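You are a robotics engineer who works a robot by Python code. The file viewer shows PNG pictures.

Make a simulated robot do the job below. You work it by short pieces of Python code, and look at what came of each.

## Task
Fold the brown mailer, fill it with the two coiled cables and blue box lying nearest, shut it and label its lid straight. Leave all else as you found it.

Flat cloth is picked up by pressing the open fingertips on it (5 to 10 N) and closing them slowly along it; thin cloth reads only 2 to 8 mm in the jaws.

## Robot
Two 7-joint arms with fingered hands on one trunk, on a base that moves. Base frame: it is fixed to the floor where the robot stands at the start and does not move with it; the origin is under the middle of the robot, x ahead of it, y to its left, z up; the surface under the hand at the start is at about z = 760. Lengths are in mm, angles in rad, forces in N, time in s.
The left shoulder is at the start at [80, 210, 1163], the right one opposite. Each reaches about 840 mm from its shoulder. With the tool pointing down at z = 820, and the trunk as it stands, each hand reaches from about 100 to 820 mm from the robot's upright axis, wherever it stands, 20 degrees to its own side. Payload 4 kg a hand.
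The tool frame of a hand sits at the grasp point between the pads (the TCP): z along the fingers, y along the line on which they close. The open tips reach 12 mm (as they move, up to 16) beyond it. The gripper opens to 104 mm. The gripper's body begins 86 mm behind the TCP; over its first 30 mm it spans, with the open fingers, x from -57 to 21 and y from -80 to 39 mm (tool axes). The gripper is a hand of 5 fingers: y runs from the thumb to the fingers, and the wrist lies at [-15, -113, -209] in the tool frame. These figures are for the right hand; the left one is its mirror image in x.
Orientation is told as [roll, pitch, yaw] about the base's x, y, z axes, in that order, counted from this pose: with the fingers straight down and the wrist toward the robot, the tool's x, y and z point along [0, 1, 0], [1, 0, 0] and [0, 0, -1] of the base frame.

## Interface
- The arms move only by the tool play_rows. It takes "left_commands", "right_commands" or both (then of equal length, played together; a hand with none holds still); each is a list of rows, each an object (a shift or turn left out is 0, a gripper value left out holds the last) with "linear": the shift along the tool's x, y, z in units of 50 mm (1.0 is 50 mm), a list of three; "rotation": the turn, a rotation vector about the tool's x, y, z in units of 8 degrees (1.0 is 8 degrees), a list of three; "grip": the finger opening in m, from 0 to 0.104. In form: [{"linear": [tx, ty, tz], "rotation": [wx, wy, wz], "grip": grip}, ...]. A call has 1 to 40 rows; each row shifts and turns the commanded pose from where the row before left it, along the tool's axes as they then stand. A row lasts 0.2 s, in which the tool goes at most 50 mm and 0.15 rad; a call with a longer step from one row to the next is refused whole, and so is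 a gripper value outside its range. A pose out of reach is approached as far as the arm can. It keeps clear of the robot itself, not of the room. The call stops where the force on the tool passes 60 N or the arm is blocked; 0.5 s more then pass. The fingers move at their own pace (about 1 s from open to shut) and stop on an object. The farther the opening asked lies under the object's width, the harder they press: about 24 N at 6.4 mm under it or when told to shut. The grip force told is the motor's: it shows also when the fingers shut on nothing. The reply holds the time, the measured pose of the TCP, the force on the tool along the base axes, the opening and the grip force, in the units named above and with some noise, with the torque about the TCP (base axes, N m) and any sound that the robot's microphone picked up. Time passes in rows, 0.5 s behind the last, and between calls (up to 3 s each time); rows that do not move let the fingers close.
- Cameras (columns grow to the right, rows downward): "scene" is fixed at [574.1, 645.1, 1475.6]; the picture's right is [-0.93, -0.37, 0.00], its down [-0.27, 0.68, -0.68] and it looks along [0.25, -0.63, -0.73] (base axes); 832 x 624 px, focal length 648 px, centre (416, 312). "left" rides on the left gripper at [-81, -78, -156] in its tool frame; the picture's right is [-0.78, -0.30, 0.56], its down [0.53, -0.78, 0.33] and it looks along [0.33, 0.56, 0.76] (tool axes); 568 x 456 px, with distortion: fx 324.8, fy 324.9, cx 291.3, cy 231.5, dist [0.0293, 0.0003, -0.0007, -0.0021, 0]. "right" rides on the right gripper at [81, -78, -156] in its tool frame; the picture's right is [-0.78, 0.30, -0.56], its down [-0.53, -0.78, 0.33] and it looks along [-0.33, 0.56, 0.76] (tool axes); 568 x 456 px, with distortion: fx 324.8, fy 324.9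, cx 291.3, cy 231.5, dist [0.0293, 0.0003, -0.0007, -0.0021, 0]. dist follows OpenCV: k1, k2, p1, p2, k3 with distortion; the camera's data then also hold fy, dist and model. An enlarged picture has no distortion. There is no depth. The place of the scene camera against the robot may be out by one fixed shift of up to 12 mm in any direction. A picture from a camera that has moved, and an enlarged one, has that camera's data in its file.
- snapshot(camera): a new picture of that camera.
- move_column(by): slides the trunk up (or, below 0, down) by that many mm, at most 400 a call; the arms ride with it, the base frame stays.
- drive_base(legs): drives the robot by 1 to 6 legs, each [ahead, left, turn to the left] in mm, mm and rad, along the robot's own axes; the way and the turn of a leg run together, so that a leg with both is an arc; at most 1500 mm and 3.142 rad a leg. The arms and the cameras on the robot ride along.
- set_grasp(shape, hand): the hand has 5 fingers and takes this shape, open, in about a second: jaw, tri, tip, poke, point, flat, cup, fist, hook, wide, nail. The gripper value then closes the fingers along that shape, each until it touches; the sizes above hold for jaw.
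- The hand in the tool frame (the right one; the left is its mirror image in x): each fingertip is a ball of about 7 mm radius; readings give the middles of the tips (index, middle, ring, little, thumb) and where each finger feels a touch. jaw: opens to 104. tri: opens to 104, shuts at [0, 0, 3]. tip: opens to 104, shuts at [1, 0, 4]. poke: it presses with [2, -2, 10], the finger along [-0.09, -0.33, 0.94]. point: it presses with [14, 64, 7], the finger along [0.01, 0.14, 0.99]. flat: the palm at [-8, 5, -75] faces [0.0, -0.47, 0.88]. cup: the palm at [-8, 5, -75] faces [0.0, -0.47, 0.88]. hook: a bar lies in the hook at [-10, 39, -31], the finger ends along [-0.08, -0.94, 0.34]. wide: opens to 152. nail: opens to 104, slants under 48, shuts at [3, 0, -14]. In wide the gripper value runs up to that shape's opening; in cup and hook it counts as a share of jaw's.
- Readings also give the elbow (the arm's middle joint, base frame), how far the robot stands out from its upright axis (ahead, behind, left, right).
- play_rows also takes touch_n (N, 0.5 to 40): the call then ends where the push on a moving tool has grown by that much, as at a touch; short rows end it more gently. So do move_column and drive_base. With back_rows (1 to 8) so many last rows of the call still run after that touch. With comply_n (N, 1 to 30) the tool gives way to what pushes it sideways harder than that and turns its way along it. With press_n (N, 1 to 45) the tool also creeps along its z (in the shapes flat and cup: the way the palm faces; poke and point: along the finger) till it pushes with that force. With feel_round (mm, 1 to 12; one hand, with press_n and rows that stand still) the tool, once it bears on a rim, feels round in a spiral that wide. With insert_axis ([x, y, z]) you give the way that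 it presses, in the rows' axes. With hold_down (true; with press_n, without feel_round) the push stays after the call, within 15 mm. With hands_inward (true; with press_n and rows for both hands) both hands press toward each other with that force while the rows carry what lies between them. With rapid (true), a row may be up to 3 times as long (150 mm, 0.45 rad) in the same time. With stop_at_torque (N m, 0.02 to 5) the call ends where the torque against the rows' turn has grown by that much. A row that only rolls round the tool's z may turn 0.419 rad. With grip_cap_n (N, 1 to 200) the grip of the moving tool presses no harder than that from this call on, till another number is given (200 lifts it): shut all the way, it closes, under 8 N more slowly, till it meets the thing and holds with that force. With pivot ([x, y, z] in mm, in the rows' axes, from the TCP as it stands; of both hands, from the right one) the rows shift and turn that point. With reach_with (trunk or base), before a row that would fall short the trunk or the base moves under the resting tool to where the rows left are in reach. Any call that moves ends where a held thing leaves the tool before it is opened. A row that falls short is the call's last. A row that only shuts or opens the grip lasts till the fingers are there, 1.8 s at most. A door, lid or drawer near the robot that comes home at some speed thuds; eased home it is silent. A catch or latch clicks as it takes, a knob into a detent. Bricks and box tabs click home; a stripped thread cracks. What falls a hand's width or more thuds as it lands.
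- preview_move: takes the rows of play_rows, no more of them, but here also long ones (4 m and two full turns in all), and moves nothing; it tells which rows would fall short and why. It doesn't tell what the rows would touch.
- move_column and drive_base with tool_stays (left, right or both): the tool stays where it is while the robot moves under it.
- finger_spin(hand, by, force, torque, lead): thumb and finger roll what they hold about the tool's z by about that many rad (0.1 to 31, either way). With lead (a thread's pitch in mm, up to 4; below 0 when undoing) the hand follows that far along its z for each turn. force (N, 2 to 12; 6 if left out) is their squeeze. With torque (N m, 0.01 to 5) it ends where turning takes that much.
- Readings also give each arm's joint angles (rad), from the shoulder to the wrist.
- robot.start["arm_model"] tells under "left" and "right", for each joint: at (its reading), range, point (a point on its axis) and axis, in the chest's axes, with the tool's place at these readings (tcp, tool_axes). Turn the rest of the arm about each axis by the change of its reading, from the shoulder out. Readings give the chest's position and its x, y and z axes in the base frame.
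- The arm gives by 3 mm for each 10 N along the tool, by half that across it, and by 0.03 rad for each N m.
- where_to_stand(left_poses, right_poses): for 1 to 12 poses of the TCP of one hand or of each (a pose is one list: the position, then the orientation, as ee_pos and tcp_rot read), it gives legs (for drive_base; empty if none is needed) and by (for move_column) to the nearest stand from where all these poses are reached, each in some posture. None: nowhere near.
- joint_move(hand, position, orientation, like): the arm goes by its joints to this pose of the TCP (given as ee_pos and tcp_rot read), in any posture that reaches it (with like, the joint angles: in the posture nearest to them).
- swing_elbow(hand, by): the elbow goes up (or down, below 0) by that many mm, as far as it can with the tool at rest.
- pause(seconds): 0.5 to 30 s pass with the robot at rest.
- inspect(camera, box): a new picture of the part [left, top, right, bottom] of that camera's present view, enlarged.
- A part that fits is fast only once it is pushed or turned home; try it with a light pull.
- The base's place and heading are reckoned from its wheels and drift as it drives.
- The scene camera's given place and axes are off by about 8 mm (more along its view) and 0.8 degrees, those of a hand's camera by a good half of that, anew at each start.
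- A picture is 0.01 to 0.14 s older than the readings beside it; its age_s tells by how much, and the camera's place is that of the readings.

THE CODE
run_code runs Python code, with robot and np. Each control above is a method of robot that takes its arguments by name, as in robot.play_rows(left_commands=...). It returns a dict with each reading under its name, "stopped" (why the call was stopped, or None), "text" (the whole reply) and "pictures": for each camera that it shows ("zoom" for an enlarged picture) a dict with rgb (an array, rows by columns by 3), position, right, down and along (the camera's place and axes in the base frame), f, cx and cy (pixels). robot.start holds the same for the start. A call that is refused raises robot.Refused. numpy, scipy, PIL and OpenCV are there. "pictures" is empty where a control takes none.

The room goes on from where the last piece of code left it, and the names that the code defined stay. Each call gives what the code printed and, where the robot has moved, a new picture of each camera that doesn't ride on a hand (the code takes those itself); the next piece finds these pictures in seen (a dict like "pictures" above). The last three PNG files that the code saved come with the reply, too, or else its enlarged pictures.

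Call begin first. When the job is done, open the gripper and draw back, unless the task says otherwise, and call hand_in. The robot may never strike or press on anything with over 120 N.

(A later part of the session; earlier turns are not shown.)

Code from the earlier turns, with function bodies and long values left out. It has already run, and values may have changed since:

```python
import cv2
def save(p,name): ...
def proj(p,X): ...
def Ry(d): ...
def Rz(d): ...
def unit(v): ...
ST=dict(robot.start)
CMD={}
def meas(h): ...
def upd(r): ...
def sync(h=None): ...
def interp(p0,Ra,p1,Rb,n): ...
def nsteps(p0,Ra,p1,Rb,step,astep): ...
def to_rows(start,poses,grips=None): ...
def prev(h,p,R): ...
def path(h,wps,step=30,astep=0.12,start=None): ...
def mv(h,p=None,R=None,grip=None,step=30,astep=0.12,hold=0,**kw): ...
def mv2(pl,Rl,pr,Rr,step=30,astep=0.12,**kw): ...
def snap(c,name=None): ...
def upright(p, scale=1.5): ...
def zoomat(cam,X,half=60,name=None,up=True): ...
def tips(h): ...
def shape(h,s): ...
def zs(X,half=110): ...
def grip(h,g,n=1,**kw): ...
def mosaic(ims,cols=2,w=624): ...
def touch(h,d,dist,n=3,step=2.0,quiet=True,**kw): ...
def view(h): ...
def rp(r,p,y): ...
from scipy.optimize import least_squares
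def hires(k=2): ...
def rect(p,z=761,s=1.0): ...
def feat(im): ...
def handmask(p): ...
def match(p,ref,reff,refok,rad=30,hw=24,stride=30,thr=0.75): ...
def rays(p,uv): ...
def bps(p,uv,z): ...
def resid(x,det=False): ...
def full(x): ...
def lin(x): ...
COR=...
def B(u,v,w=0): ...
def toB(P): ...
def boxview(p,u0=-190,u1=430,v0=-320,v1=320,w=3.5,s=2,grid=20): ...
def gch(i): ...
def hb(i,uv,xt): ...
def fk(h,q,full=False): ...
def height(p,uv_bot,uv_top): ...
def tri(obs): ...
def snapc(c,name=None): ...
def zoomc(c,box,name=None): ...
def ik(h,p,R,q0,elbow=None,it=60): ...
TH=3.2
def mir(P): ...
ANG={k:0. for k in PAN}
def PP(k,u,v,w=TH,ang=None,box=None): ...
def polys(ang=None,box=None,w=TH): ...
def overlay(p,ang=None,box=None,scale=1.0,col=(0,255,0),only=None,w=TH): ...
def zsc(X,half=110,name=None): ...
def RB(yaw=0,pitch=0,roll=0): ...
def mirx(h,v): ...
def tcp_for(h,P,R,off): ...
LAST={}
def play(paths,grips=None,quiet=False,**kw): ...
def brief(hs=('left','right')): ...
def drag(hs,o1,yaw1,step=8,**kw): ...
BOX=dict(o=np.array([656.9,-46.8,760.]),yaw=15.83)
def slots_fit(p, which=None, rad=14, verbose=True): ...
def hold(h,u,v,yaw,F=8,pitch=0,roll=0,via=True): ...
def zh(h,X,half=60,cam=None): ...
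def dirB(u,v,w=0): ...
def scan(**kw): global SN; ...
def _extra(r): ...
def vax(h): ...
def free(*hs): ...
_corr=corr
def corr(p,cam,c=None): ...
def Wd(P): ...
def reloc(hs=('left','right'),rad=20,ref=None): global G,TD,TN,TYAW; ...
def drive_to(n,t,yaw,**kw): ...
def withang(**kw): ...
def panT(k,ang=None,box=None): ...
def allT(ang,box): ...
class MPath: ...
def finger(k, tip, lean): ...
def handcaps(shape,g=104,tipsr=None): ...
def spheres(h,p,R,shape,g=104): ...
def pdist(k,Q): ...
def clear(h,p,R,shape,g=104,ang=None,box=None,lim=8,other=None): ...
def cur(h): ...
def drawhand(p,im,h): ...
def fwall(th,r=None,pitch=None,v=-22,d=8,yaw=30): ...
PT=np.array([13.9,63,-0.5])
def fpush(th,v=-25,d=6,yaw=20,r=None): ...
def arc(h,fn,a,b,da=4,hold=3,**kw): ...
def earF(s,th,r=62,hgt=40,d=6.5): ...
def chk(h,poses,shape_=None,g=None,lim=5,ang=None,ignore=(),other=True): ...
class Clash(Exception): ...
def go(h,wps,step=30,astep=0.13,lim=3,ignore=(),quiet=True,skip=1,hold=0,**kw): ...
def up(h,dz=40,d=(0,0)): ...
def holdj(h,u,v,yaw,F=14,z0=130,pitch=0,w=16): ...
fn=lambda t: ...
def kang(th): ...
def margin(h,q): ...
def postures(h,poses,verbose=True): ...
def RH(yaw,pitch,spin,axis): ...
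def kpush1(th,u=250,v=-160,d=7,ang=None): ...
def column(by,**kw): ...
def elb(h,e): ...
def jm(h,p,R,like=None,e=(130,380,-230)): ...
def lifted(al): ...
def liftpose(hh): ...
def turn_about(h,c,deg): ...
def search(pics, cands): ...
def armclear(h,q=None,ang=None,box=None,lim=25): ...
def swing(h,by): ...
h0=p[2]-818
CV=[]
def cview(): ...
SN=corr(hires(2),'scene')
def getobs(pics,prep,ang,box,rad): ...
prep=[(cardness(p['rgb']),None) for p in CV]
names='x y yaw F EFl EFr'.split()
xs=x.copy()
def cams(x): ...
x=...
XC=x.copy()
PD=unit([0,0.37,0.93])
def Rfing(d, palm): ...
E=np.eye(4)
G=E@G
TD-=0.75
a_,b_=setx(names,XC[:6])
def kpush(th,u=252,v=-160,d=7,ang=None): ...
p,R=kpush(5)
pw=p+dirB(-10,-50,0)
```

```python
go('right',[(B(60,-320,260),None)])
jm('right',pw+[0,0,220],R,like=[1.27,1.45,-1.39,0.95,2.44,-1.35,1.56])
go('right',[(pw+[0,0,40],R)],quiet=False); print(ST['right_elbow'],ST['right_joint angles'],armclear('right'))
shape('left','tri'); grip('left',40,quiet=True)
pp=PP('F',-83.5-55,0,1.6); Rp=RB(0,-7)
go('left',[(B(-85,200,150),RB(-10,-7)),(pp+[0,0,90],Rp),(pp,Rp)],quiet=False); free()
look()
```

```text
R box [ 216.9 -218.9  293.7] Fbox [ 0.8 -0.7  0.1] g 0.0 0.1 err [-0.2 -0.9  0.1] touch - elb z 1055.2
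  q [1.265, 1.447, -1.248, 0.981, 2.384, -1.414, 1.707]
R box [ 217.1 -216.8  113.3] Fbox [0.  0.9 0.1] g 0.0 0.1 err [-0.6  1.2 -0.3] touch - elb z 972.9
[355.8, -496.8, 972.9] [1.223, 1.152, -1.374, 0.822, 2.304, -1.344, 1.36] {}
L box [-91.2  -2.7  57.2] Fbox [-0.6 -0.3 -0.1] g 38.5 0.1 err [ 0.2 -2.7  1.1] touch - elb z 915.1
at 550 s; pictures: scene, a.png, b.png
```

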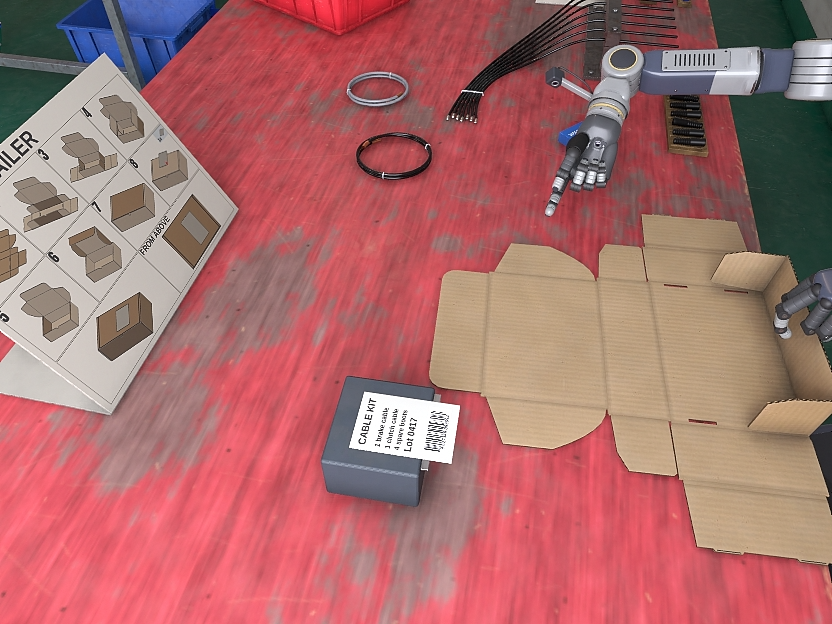

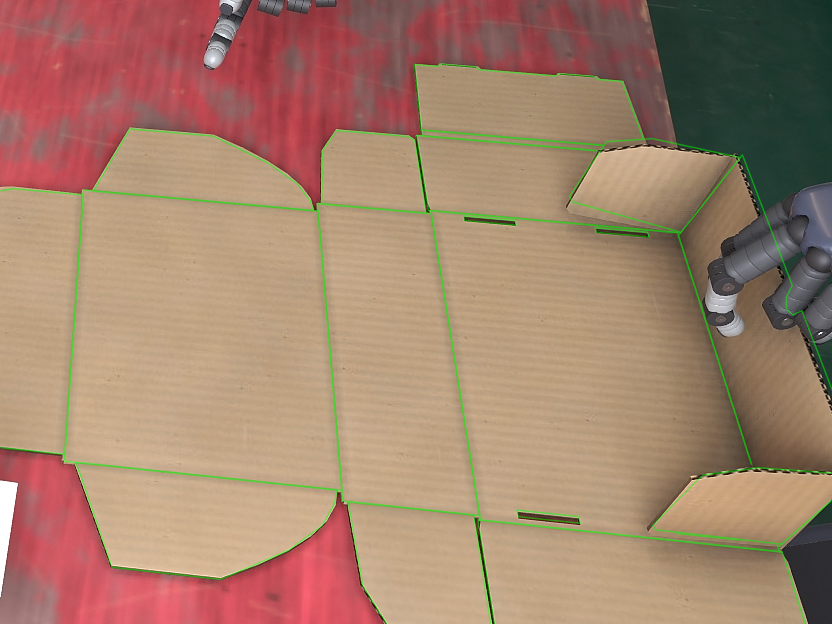

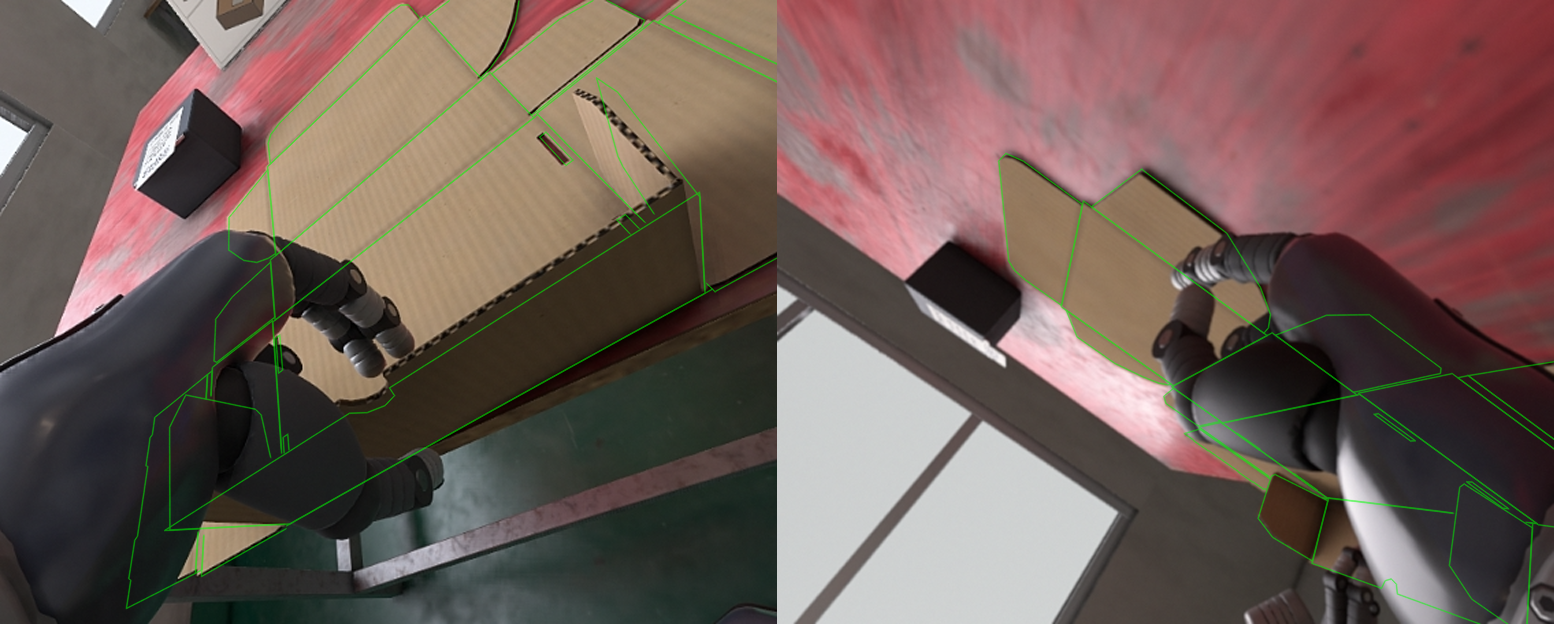

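```python
ANG['F']=87; fit(PS,'F EFl EFr')
pp=PP('F',-83.5-55,0,1.6); Rp=RB(0,-4)
mv('left',pp,Rp,step=4,quiet=True)
grip('left',0,grip_cap_n=16); print(LAST.get('left_touch'))
BOX0=dict(BOX)
def liftpose(hh): return pp+dirB(482-np.sqrt(482**2-hh**2),0,hh),RB(0,-4+6*hh/140)
P=[liftpose(hh) for hh in np.linspace(0,145,21)[1:]]
print(robot.preview_move(left_commands=to_rows(CMD['left'],P))['text'][:200])
play({'left':P+[P[-1]]*3})
BOX.update(lifted(18)); ANG.update(F=77,K=2,lid=1)
look('x y z yaw pitch roll F K lid',rads=(24,14,8,5,3))
print('dust edge w',[round(PP('Dr',u,-186,0)[2]-760) for u in (234,256,295)],armclear('right'))
```

```text
fit {'F': 86.0, 'EFl': 84.6, 'EFr': 88.5} n 599 med 0.5
L box [-87.6  -1.1  53.6] Fbox [0.1 0.2 0.1] g 0.0 16.2 err [ 0.  -1.1 -2.9] touch imt elb z 915.2
[[-9.0, -0.3, 4.3], [7.9, -0.4, 4.4], None, None, [0.0, -3.1, 3.1]]
every row is in reach
left fingertips at the last pose, as now bent (base frame): [[343.0, -74.0, 954.0], [338.0, -57.0, 954.0], [324.0, -43.0, 1016.0], [321.0, -33.0, 1022.0], [328.0, -68.0, 956.0]]
L box [-64.5   0.9 200.2] Fbox [-0.1 -0.  -0.6] g 0.0 16.1 err [ 0.3  1.  -1.3] touch imt elb z 1065.4
fit {'x': 401.4, 'y': -47.6, 'z': 879.8, 'yaw': 14.5, 'pitch': 19.4, 'roll': 0.1, 'F': 83.7, 'K': 0.6, 'lid': 2.1} n 602 med 0.53
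dust edge w [46, 40, 29] {}
at 558 s; pictures: scene, a.png, b.png
```

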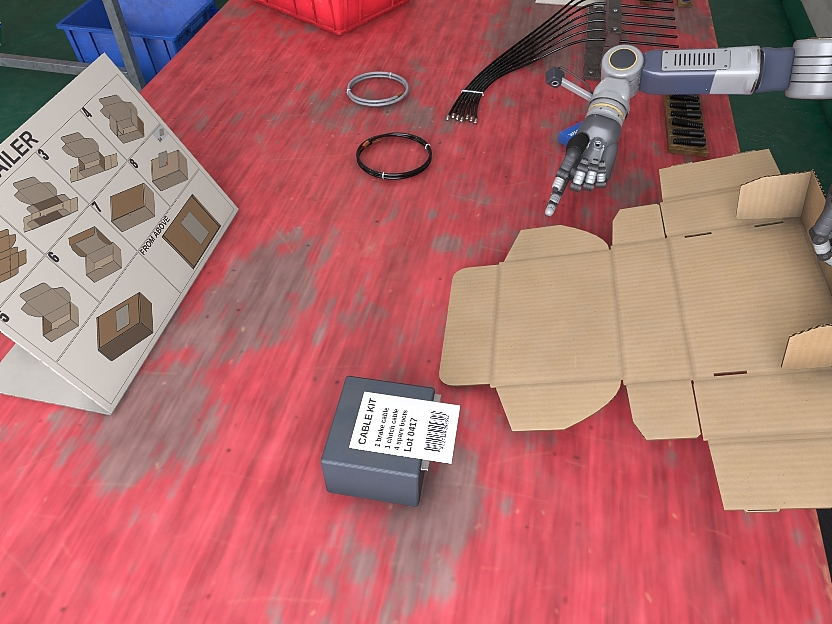

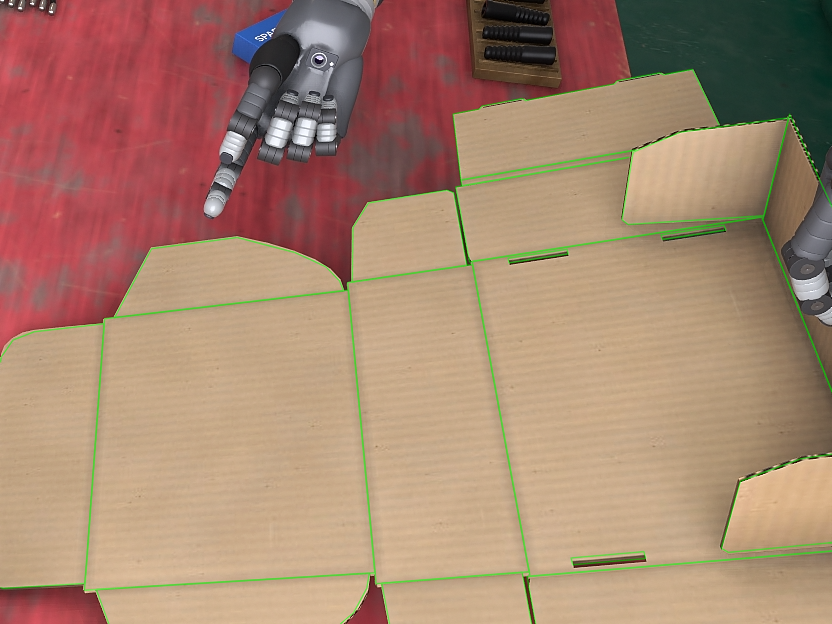

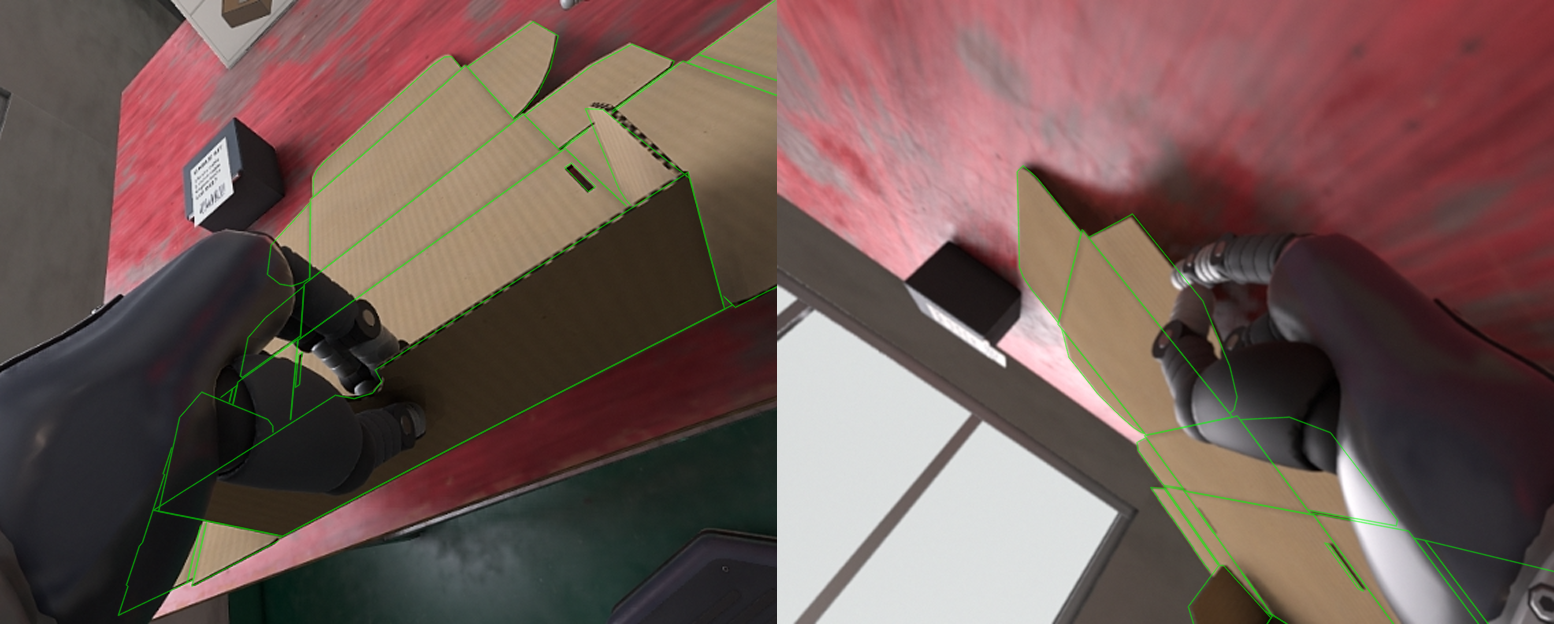

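```python
Rr=CMD['right'][1]; tgt=PP('Dr',252,-160,0); tgt[2]=777
pin=tcp_for('right',tgt,Rr,PT); p0=pin+dirB(-10,-45,0)
go('right',[(p0+[0,0,30],None),(p0,None)],step=10,lim=2,hold=1); free('right'); print(tips('right')[:,2]-760)
go('right',[(pin,None)],step=6,lim=-3,hold=1,quiet=False); print(ST['right_elbow'],armclear('right'))
p,R=CMD['left']; al0=np.radians(BOX['pitch'])
def rel(al): return np.array([-486*np.cos(al)+55*np.sin(al),0,486*np.sin(al)+55*np.cos(al)])
h0=p[2]-pp[2]; P=[]
for f in np.linspace(1,0,24)[1:]:
    d=rel(al0*f)-rel(al0); P.append((p+dirB(d[0],0,d[2]*(h0-1)/(rel(al0)-rel(0))[2]),RB(0,-4+6*f)))
play({'left':P+[P[-1]]*3})
BOX['o']=B(-398*(1-np.cos(al0)),0,0); BOX['o'][2]=760; BOX.update(pitch=0.,roll=0.); ANG.update(F=86,K=7,lid=0,Dr=3)
look('x y z yaw pitch roll F K lid Dr',rads=(20,14,8,5,3)); print(toB(tips('right')[0]))
```

```text
[16.87 69.81 68.68 66.41 42.25]
Traceback (most recent call last):
  File "code66", line 5, in <module>
    go('right',[(pin,None)],step=6,lim=-3,hold=1,quiet=False); print(ST['right_elbow'],armclear('right'))
    ~~^^^^^^^^^^^^^^^^^^^^^^^^^^^^^^^^^^^^^^^^^^^^^^^^^^^^^^^
  File "code43", line 12, in go
    if w: raise Clash(f'{h} of {len(Pc)}: {w}')
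          ^^^^^^^^^^^^^^^^^^^^^^^^^^^^^^^^^^^^^
Clash: right of 4: {'tD-Dr': (-3, 2)}
at 560 s; pictures: scene
```

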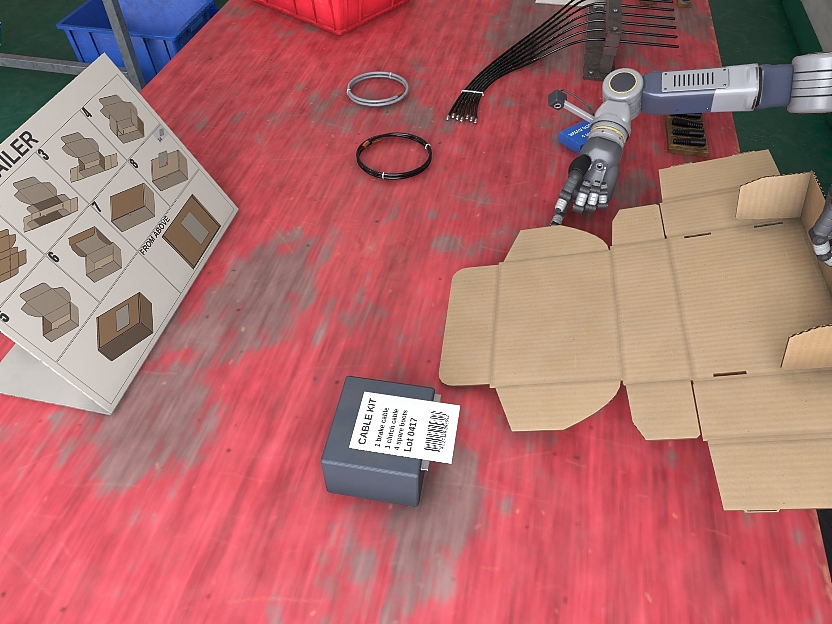

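```python
go('right',[(pin+dirB(-1,-6,0),None)],step=6,lim=0,hold=1,quiet=False); print(ST['right_elbow'],armclear('right'))
p,R=CMD['left']; al0=np.radians(BOX['pitch'])
def rel(al): return np.array([-486*np.cos(al)+55*np.sin(al),0,486*np.sin(al)+55*np.cos(al)])
h0=p[2]-pp[2]; P=[]
for f in np.linspace(1,0,24)[1:]:
    d=rel(al0*f)-rel(al0); P.append((p+dirB(d[0],0,d[2]*(h0-1)/(rel(al0)-rel(0))[2]),RB(0,-4+6*f)))
play({'left':P+[P[-1]]*3})
BOX['o']=B(-398*(1-np.cos(al0)),0,0); BOX['o'][2]=760; BOX.update(pitch=0.,roll=0.); ANG.update(F=86,K=7,lid=0,Dr=3)
look('x y z yaw pitch roll F K lid Dr',rads=(20,14,8,5,3)); print(toB(tips('right')[0]))
```

```text
R box [ 212.7 -173.3  -41.5] Fbox [ 0.6  0.2 -1. ] g 0.0 0.0 err [-1.5  0.3  2.1] touch - elb z 953.0
[348.2, -483.2, 953.0] {}
L box [-113.9   -1.5  -64.4] Fbox [ 0.2 -0.2  0.4] g 0.0 16.3 err [ 0.2  1.1 -2.1] touch imt elb z 1024.6
fit {'x': 376.3, 'y': -54.5, 'z': 765.6, 'yaw': 14.5, 'pitch': -2.2, 'roll': -0.5, 'F': 87.9, 'K': -0.3, 'lid': 3.8, 'Dr': 2.1} n 598 med 0.5
[ 261.64 -164.1    14.65]
at 567 s; pictures: scene, a.png, b.png
```

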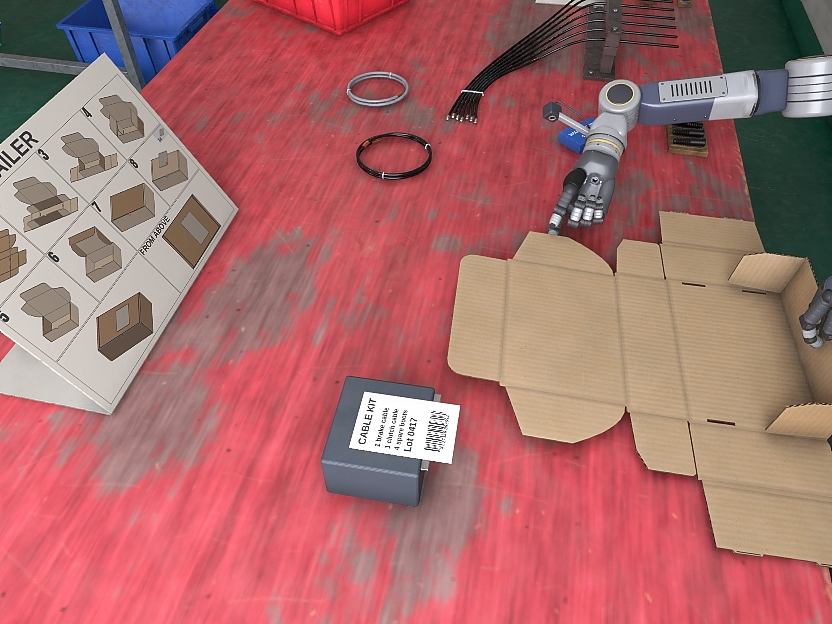

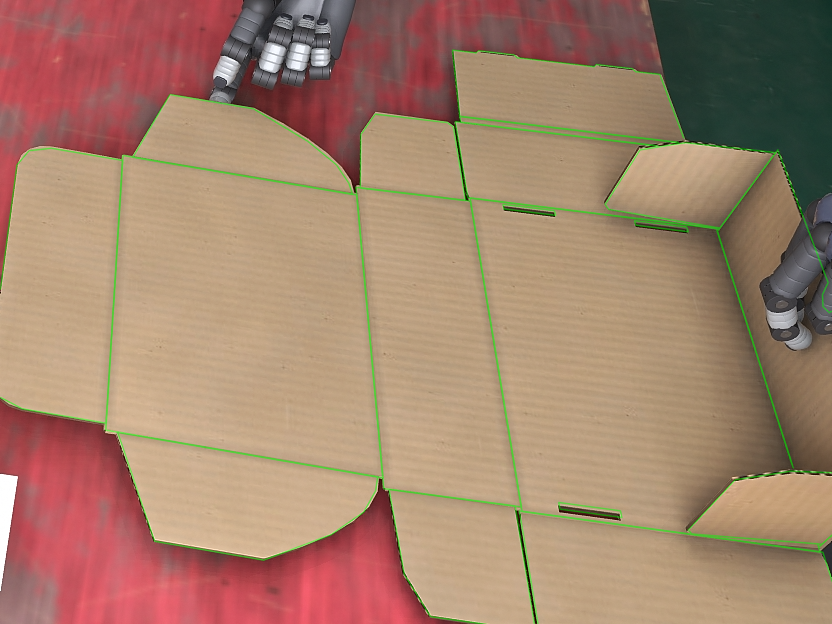

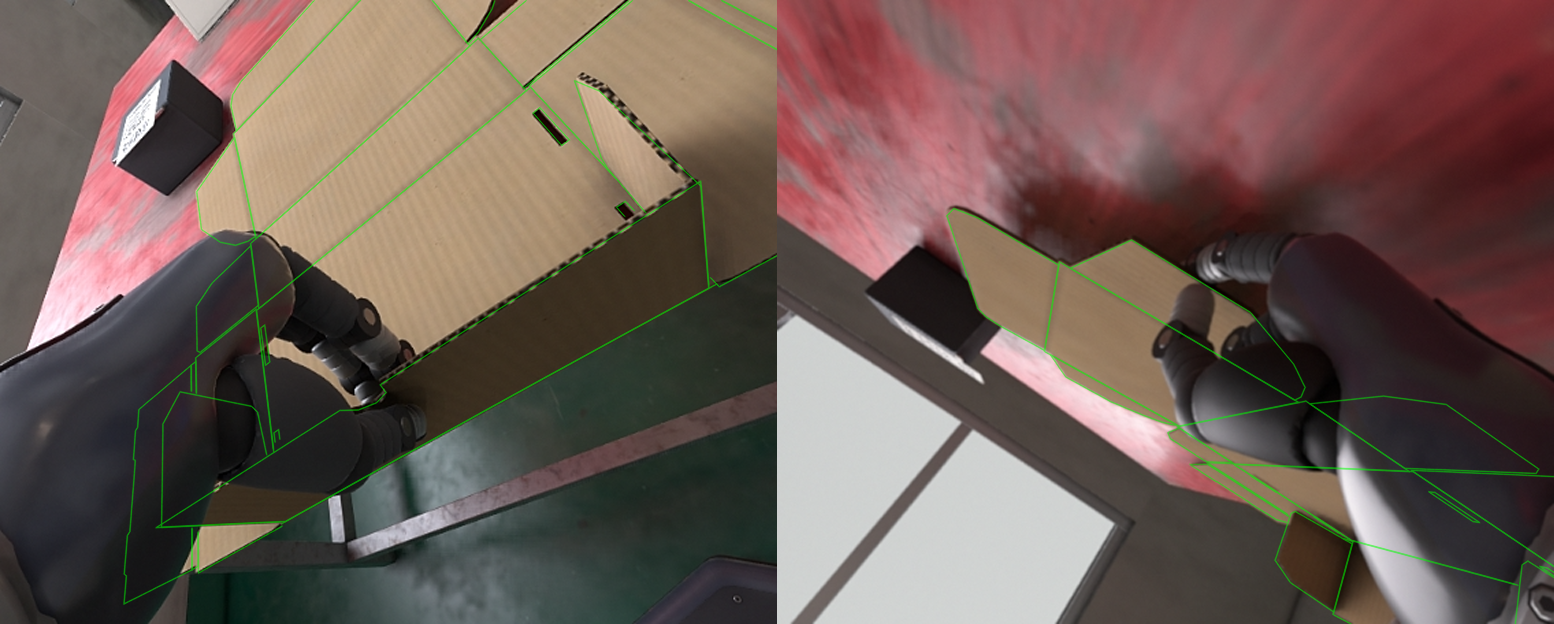

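```python
play({'left':[CMD['left']]*6},{'left':[4,8,14,22,30,36]},quiet=True); up('left',75)
BOX.update(pitch=0.,roll=0.); BOX['o'][2]=760
go('left',[(B(-30,40,150),RB(-45))]); shape('left','jaw'); grip('left',104,quiet=True,grip_cap_n=200)
look('x y z pitch yaw K lid Dr',save_=False); BOX.update(pitch=0.,roll=0.); BOX['o'][2]=760; print(toB(tips('right')[0]))
R=RB(-72); go('left',[(B(0,-10,130),R),(B(0,-10,30),R)],hold=1); free('left')
mv('left',B(0,-10,17),step=3,quiet=True)
play({'left':[CMD['left']]*10},press_n=14,hold_down=True,insert_axis=vax('left'))
ANG.update(K=7,lid=0,Dr=3)
look('x y yaw F K lid Dr'); print(toB(tips('right')[0]))
```

```text
fit {'x': 375.1, 'y': -57.1, 'z': 765.5, 'pitch': -1.9, 'yaw': 14.5, 'K': -1.6, 'lid': 5.6, 'Dr': 5.1} n 634 med 0.58
[ 265.38 -162.16   19.19]
L box [  0.5 -11.   12.4] Fbox [-1.7  1.9 12.2] g 102.7 0.1 err [0. 0. 0.] touch mt elb z 981.4
fit {'x': 374.0, 'y': -55.5, 'yaw': 14.5, 'F': 87.0, 'K': 5.2, 'lid': 2.6, 'Dr': 4.6} n 525 med 0.56
[ 266.77 -163.79   18.56]
at 582 s; pictures: scene, a.png, b.png
```

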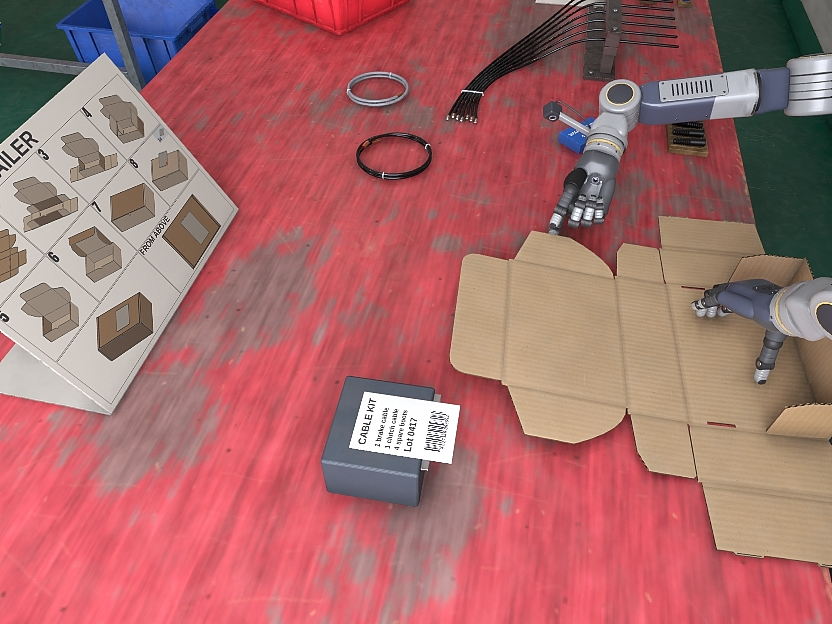

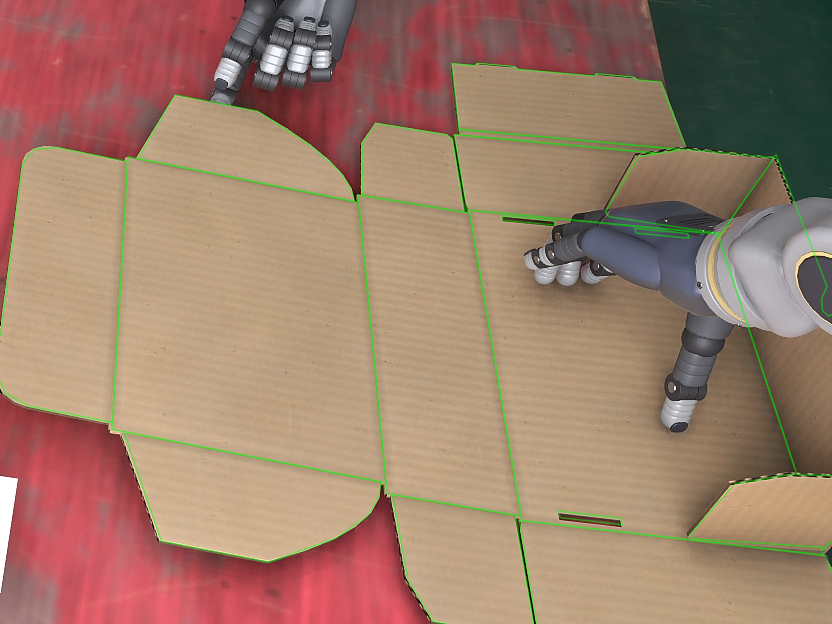

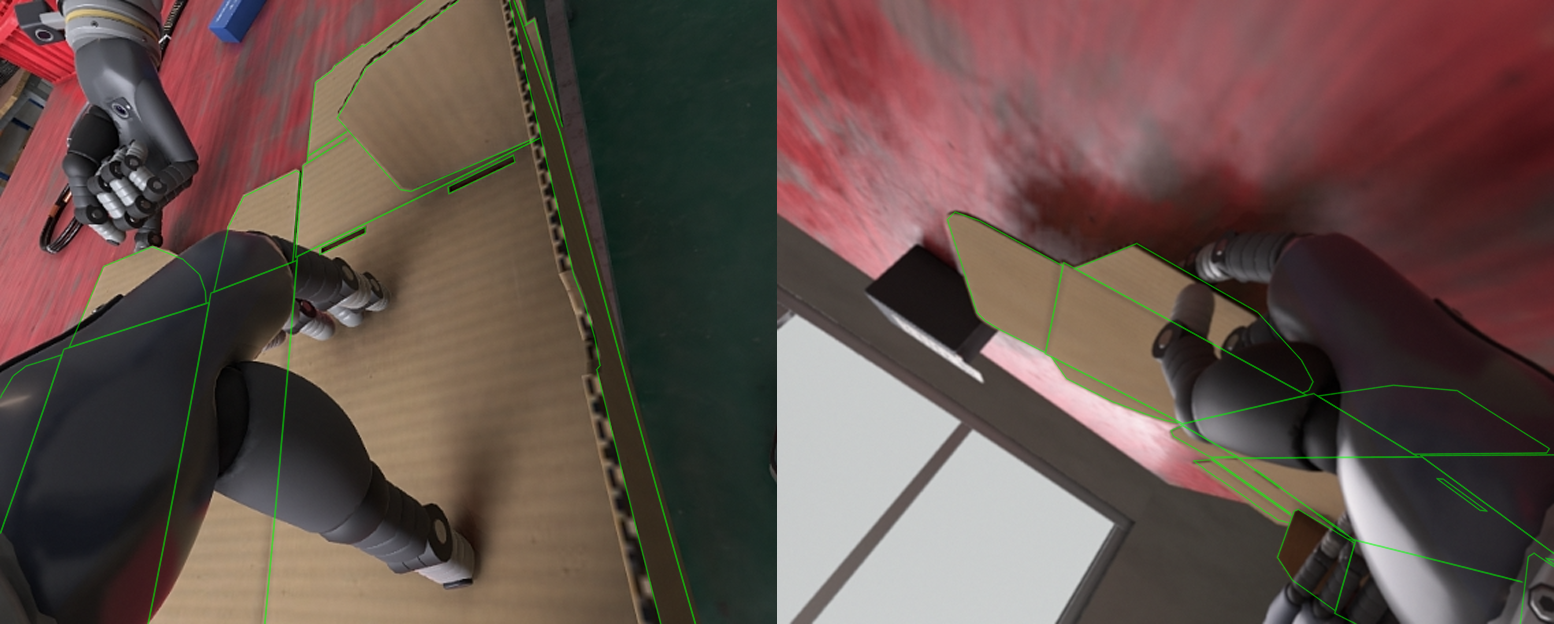

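```python
fn=lambda t:kpush(t,u=262,v=-162)
P=[fn(t) for t in np.linspace(7,45,14)]; print(robot.preview_move(right_commands=to_rows(CMD['right'],P))['text'][:200])
arc('right',fn,6,25,da=2.5); print(ST['right_elbow'],armclear('right'))
arc('right',fn,25,45,da=3); print(ST['right_elbow'],armclear('right'),ST['right_joint angles'])
ANG.update(kang(45)); look('x y yaw K lid Dr T',c=B(80,0,80),half=220,rads=(24,14,8,5,3)); print(kang(45)['lid'],kang(45)['Dr'])
def inpan(k,P): T=panT(k); return (P-T[:3,3])@T[:3,:3]
print(inpan('Dr',tips('right')[0]))
```

```text
every row is in reach
right fingertips at the last pose, as now bent (base frame): [[582.0, -168.0, 912.0], [545.0, -253.0, 903.0], [539.0, -259.0, 889.0], [535.0, -263.0, 877.0], [572.0, -208.0, 920.
R box [ 178.3 -175.8  138.8] Fbox [ 2.1 -0.4 -1. ] g 0.2 0.1 err [-0.8  0.2  1.6] touch i elb z 906.3
[279.1, -502.2, 906.3] {}
R box [ 113.  -178.6  163.4] Fbox [ 2.1 -0.6  0.2] g 95.9 0.1 err [-0.1  1.2  1.4] touch i elb z 875.6
[234.3, -496.8, 875.6] {} [1.6, 0.75, -1.262, 1.333, 2.243, -1.33, 0.492]
fit {'x': 374.5, 'y': -55.2, 'yaw': 14.7, 'K': 52.5, 'lid': 10.8, 'Dr': 13.7, 'T': 0.7} n 583 med 0.81
19.833333333333332 21.333333333333332
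[ 260.09 -161.43   -5.77]
at 587 s; pictures: scene, a.png, b.png
```

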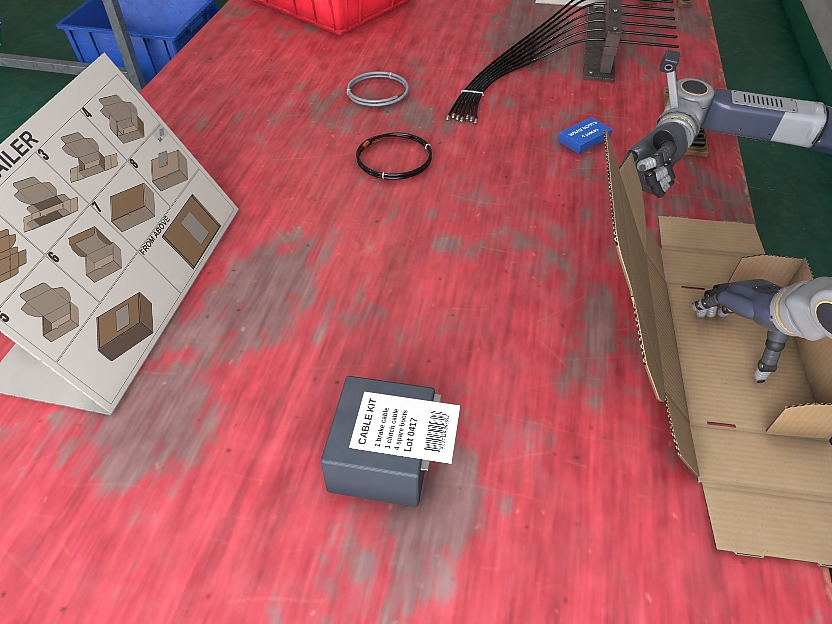

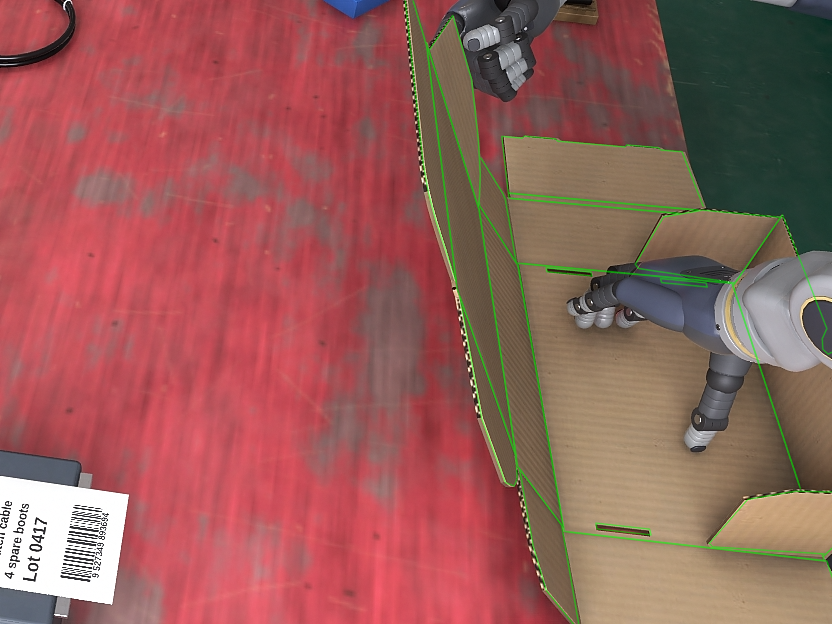

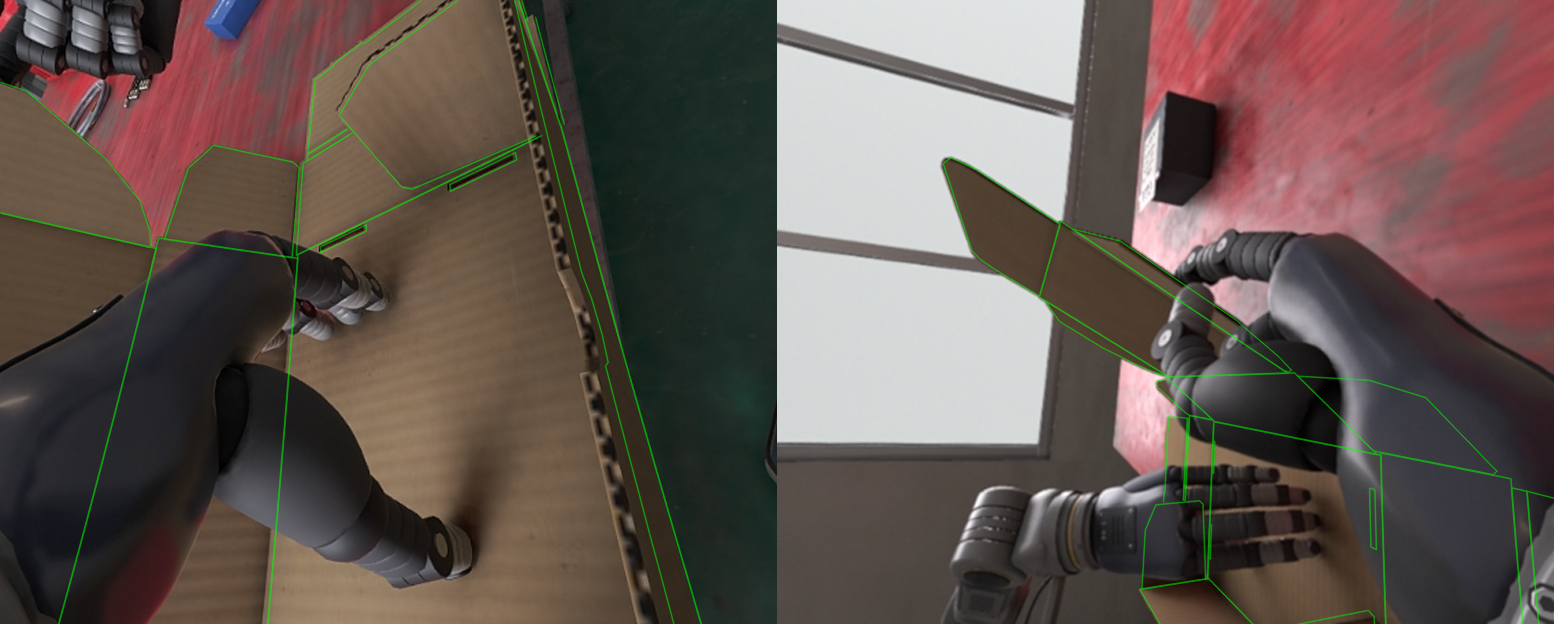

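```python
def kang(th):
    m=min(th,36)/36
    return withang(K=th,lid=m*np.interp(th,[36,55,90,128],[10,11,14,16]),Dr=m*np.interp(th,[36,55,90,128],[14,13.5,12,10]),T=0)
arc('right',fn,52,80,da=3); print(ST['right_elbow'],armclear('right'))
ANG.update(kang(80)); look('x y yaw K lid Dr T',c=B(50,0,100),half=230,save_=False)
def krel(th): return kpush(th,u=262,v=-162,ang=withang(K=th,lid=0,Dr=0))
P=interp(*CMD['right'],*fn(65),4)+[krel(t) for t in (62,55,48,42)]; play({'right':P+[P[-1]]*3})
ANG.update(K=44,lid=0,Dr=0); look('x y yaw K lid Dr T',c=B(50,0,100),half=230)
for u,v,yaw,g in [(5,252,-20,80),(5,255,-10,90),(5,250,-30,80)]:
    print(u,v,yaw,[clear('left',B(u,v,13),RB(yaw),'jaw',g,kang(t),lim=25) for t in (110,130)][1])
```

```text
R box [  33.8 -187.7  161.3] Fbox [1.4 0.1 0.3] g 95.9 0.1 err [-0.7  1.1  0.5] touch i elb z 859.0
[204.4, -482.3, 859.0] {}
fit {'x': 375.0, 'y': -55.3, 'yaw': 14.6, 'K': 81.9, 'lid': 11.0, 'Dr': 9.5, 'T': -0.2} n 609 med 0.52
Traceback (most recent call last):
  File "code70", line 8, in <module>
    P=interp(*CMD['right'],*fn(65),4)+[krel(t) for t in (62,55,48,42)]; play({'right':P+[P[-1]]*3})
                                                                        ~~~~^^^^^^^^^^^^^^^^^^^^^^^
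  File "code20", line 10, in play
    r=upd(robot.play_rows(**a,**kw)); LAST.clear(); LAST.update(r)
          ~~~~~~~~~~~~~~~^^^^^^^^^^
Refused: row 5 steps farther than a row can; nothing moved
at 594 s; pictures: scene, 689_zoom.png
```

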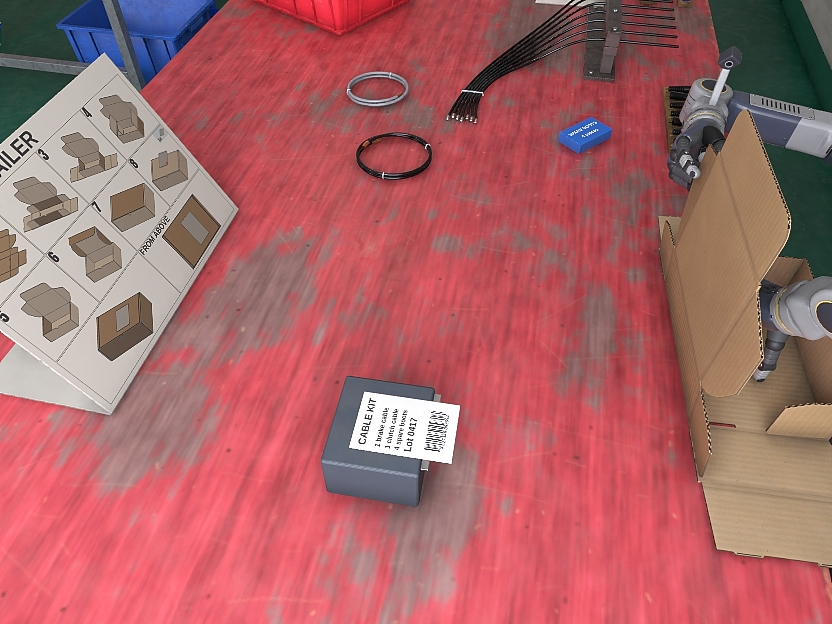

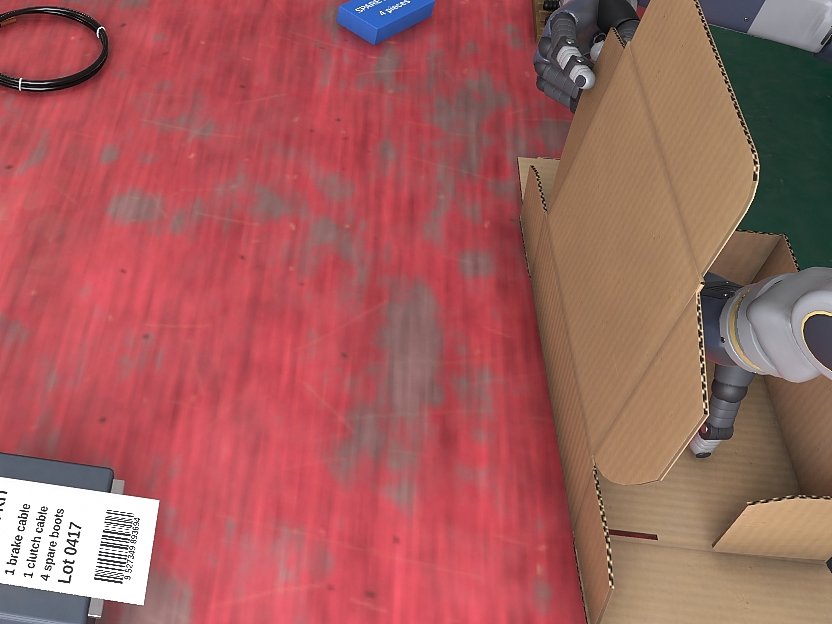

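```python
def krel(th,m=0): return kpush(th,u=262,v=-162,ang=withang(K=th,lid=11*m,Dr=10*m))
P=path('right',[krel(80-38*f,1-f) for f in np.linspace(0,1,12)[1:]]); play({'right':P+[P[-1]]*3})
ANG.update(K=44,lid=0,Dr=0); look('x y yaw K lid Dr T',c=B(50,0,100),half=230)
for u,v,yaw,g in [(5,252,-20,80),(5,255,-10,90),(5,250,-30,80)]:
    print(u,v,yaw,[clear('left',B(u,v,13),RB(yaw),'jaw',g,kang(t),lim=25) for t in (110,130)][1])
```

```text
R box [ 169.9 -178.   148.2] Fbox [ 0.1  0.2 -0.2] g 0.0 0.1 err [-0.   1.2 -0.1] touch - elb z 911.4
fit {'x': 374.9, 'y': -56.0, 'yaw': 14.5, 'K': 53.7, 'lid': -12.4, 'Dr': -4.0, 'T': 59.3} n 495 med 0.86
5 252 -20 {'tD-Il': -1, 'iD-Il': -1, 'mD-Il': -1, 'tD-table': 2, 'iD-table': 2, 'mD-table': 2, 'rD-Il': 3, 'rD-table': 6, 'iD-Pl': 10, 'iP-EKl': 12, 'iM-EKl': 13, 'tP-Il': 16, 'iD-Sl': 17, 'iM-Il': 17, 'mM-Il': 17, 'iD-EKl': 18, 'lD-Il': 18, 'cam-Dl': 20, 'iM-table': 20, 'tP-table': 20, 'mM-table': 20, 'iM-Pl': 21, 'rM-Il': 21, 'lD-table': 21, 'rM-table': 24, 'iM-Sl': 25, 'mD-Pl': 25}
5 255 -10 {'tD-Il': -1, 'iD-Il': -1, 'mD-Il': -1, 'iD-table': 2, 'mD-table': 2, 'rD-Il': 3, 'tD-table': 3, 'rD-table': 6, 'cam-Dl': 11, 'iM-Il': 17, 'tP-Il': 17, 'mM-Il': 17, 'lD-Il': 18, 'iD-Pl': 20, 'iM-table': 20, 'tP-table': 20, 'mM-table': 20, 'rM-Il': 21, 'lD-table': 21, 'iP-EKl': 22, 'iM-EKl': 23, 'rM-table': 24}
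5 250 -30 {'tD-Il': -1, 'iD-Il': -1, 'mD-Il': -1, 'tD-table': 2, 'iD-table': 2, 'mD-table': 2, 'iD-Pl': 3, 'rD-Il': 3, 'iM-EKl': 4, 'iP-EKl': 4, 'rD-table': 6, 'iD-Sl': 8, 'iD-EKl': 12, 'mD-Pl': 15, 'tP-Il': 16, 'iM-Il': 17, 'mM-Il': 17, 'iM-Pl': 18, 'lD-Il': 18, 'mP-EKl': 20, 'mM-EKl': 20, 'iM-Sl': 20, 'iM-table': 20, 'tP-table': 20, 'mM-table': 20, 'mD-Sl': 21, 'rM-Il': 21, 'lD-table': 21, 'mD-EKl': 23, 'rM-table': 24, 'mM-Pl': 25}
at 600 s; pictures: scene, a.png, b.png
```

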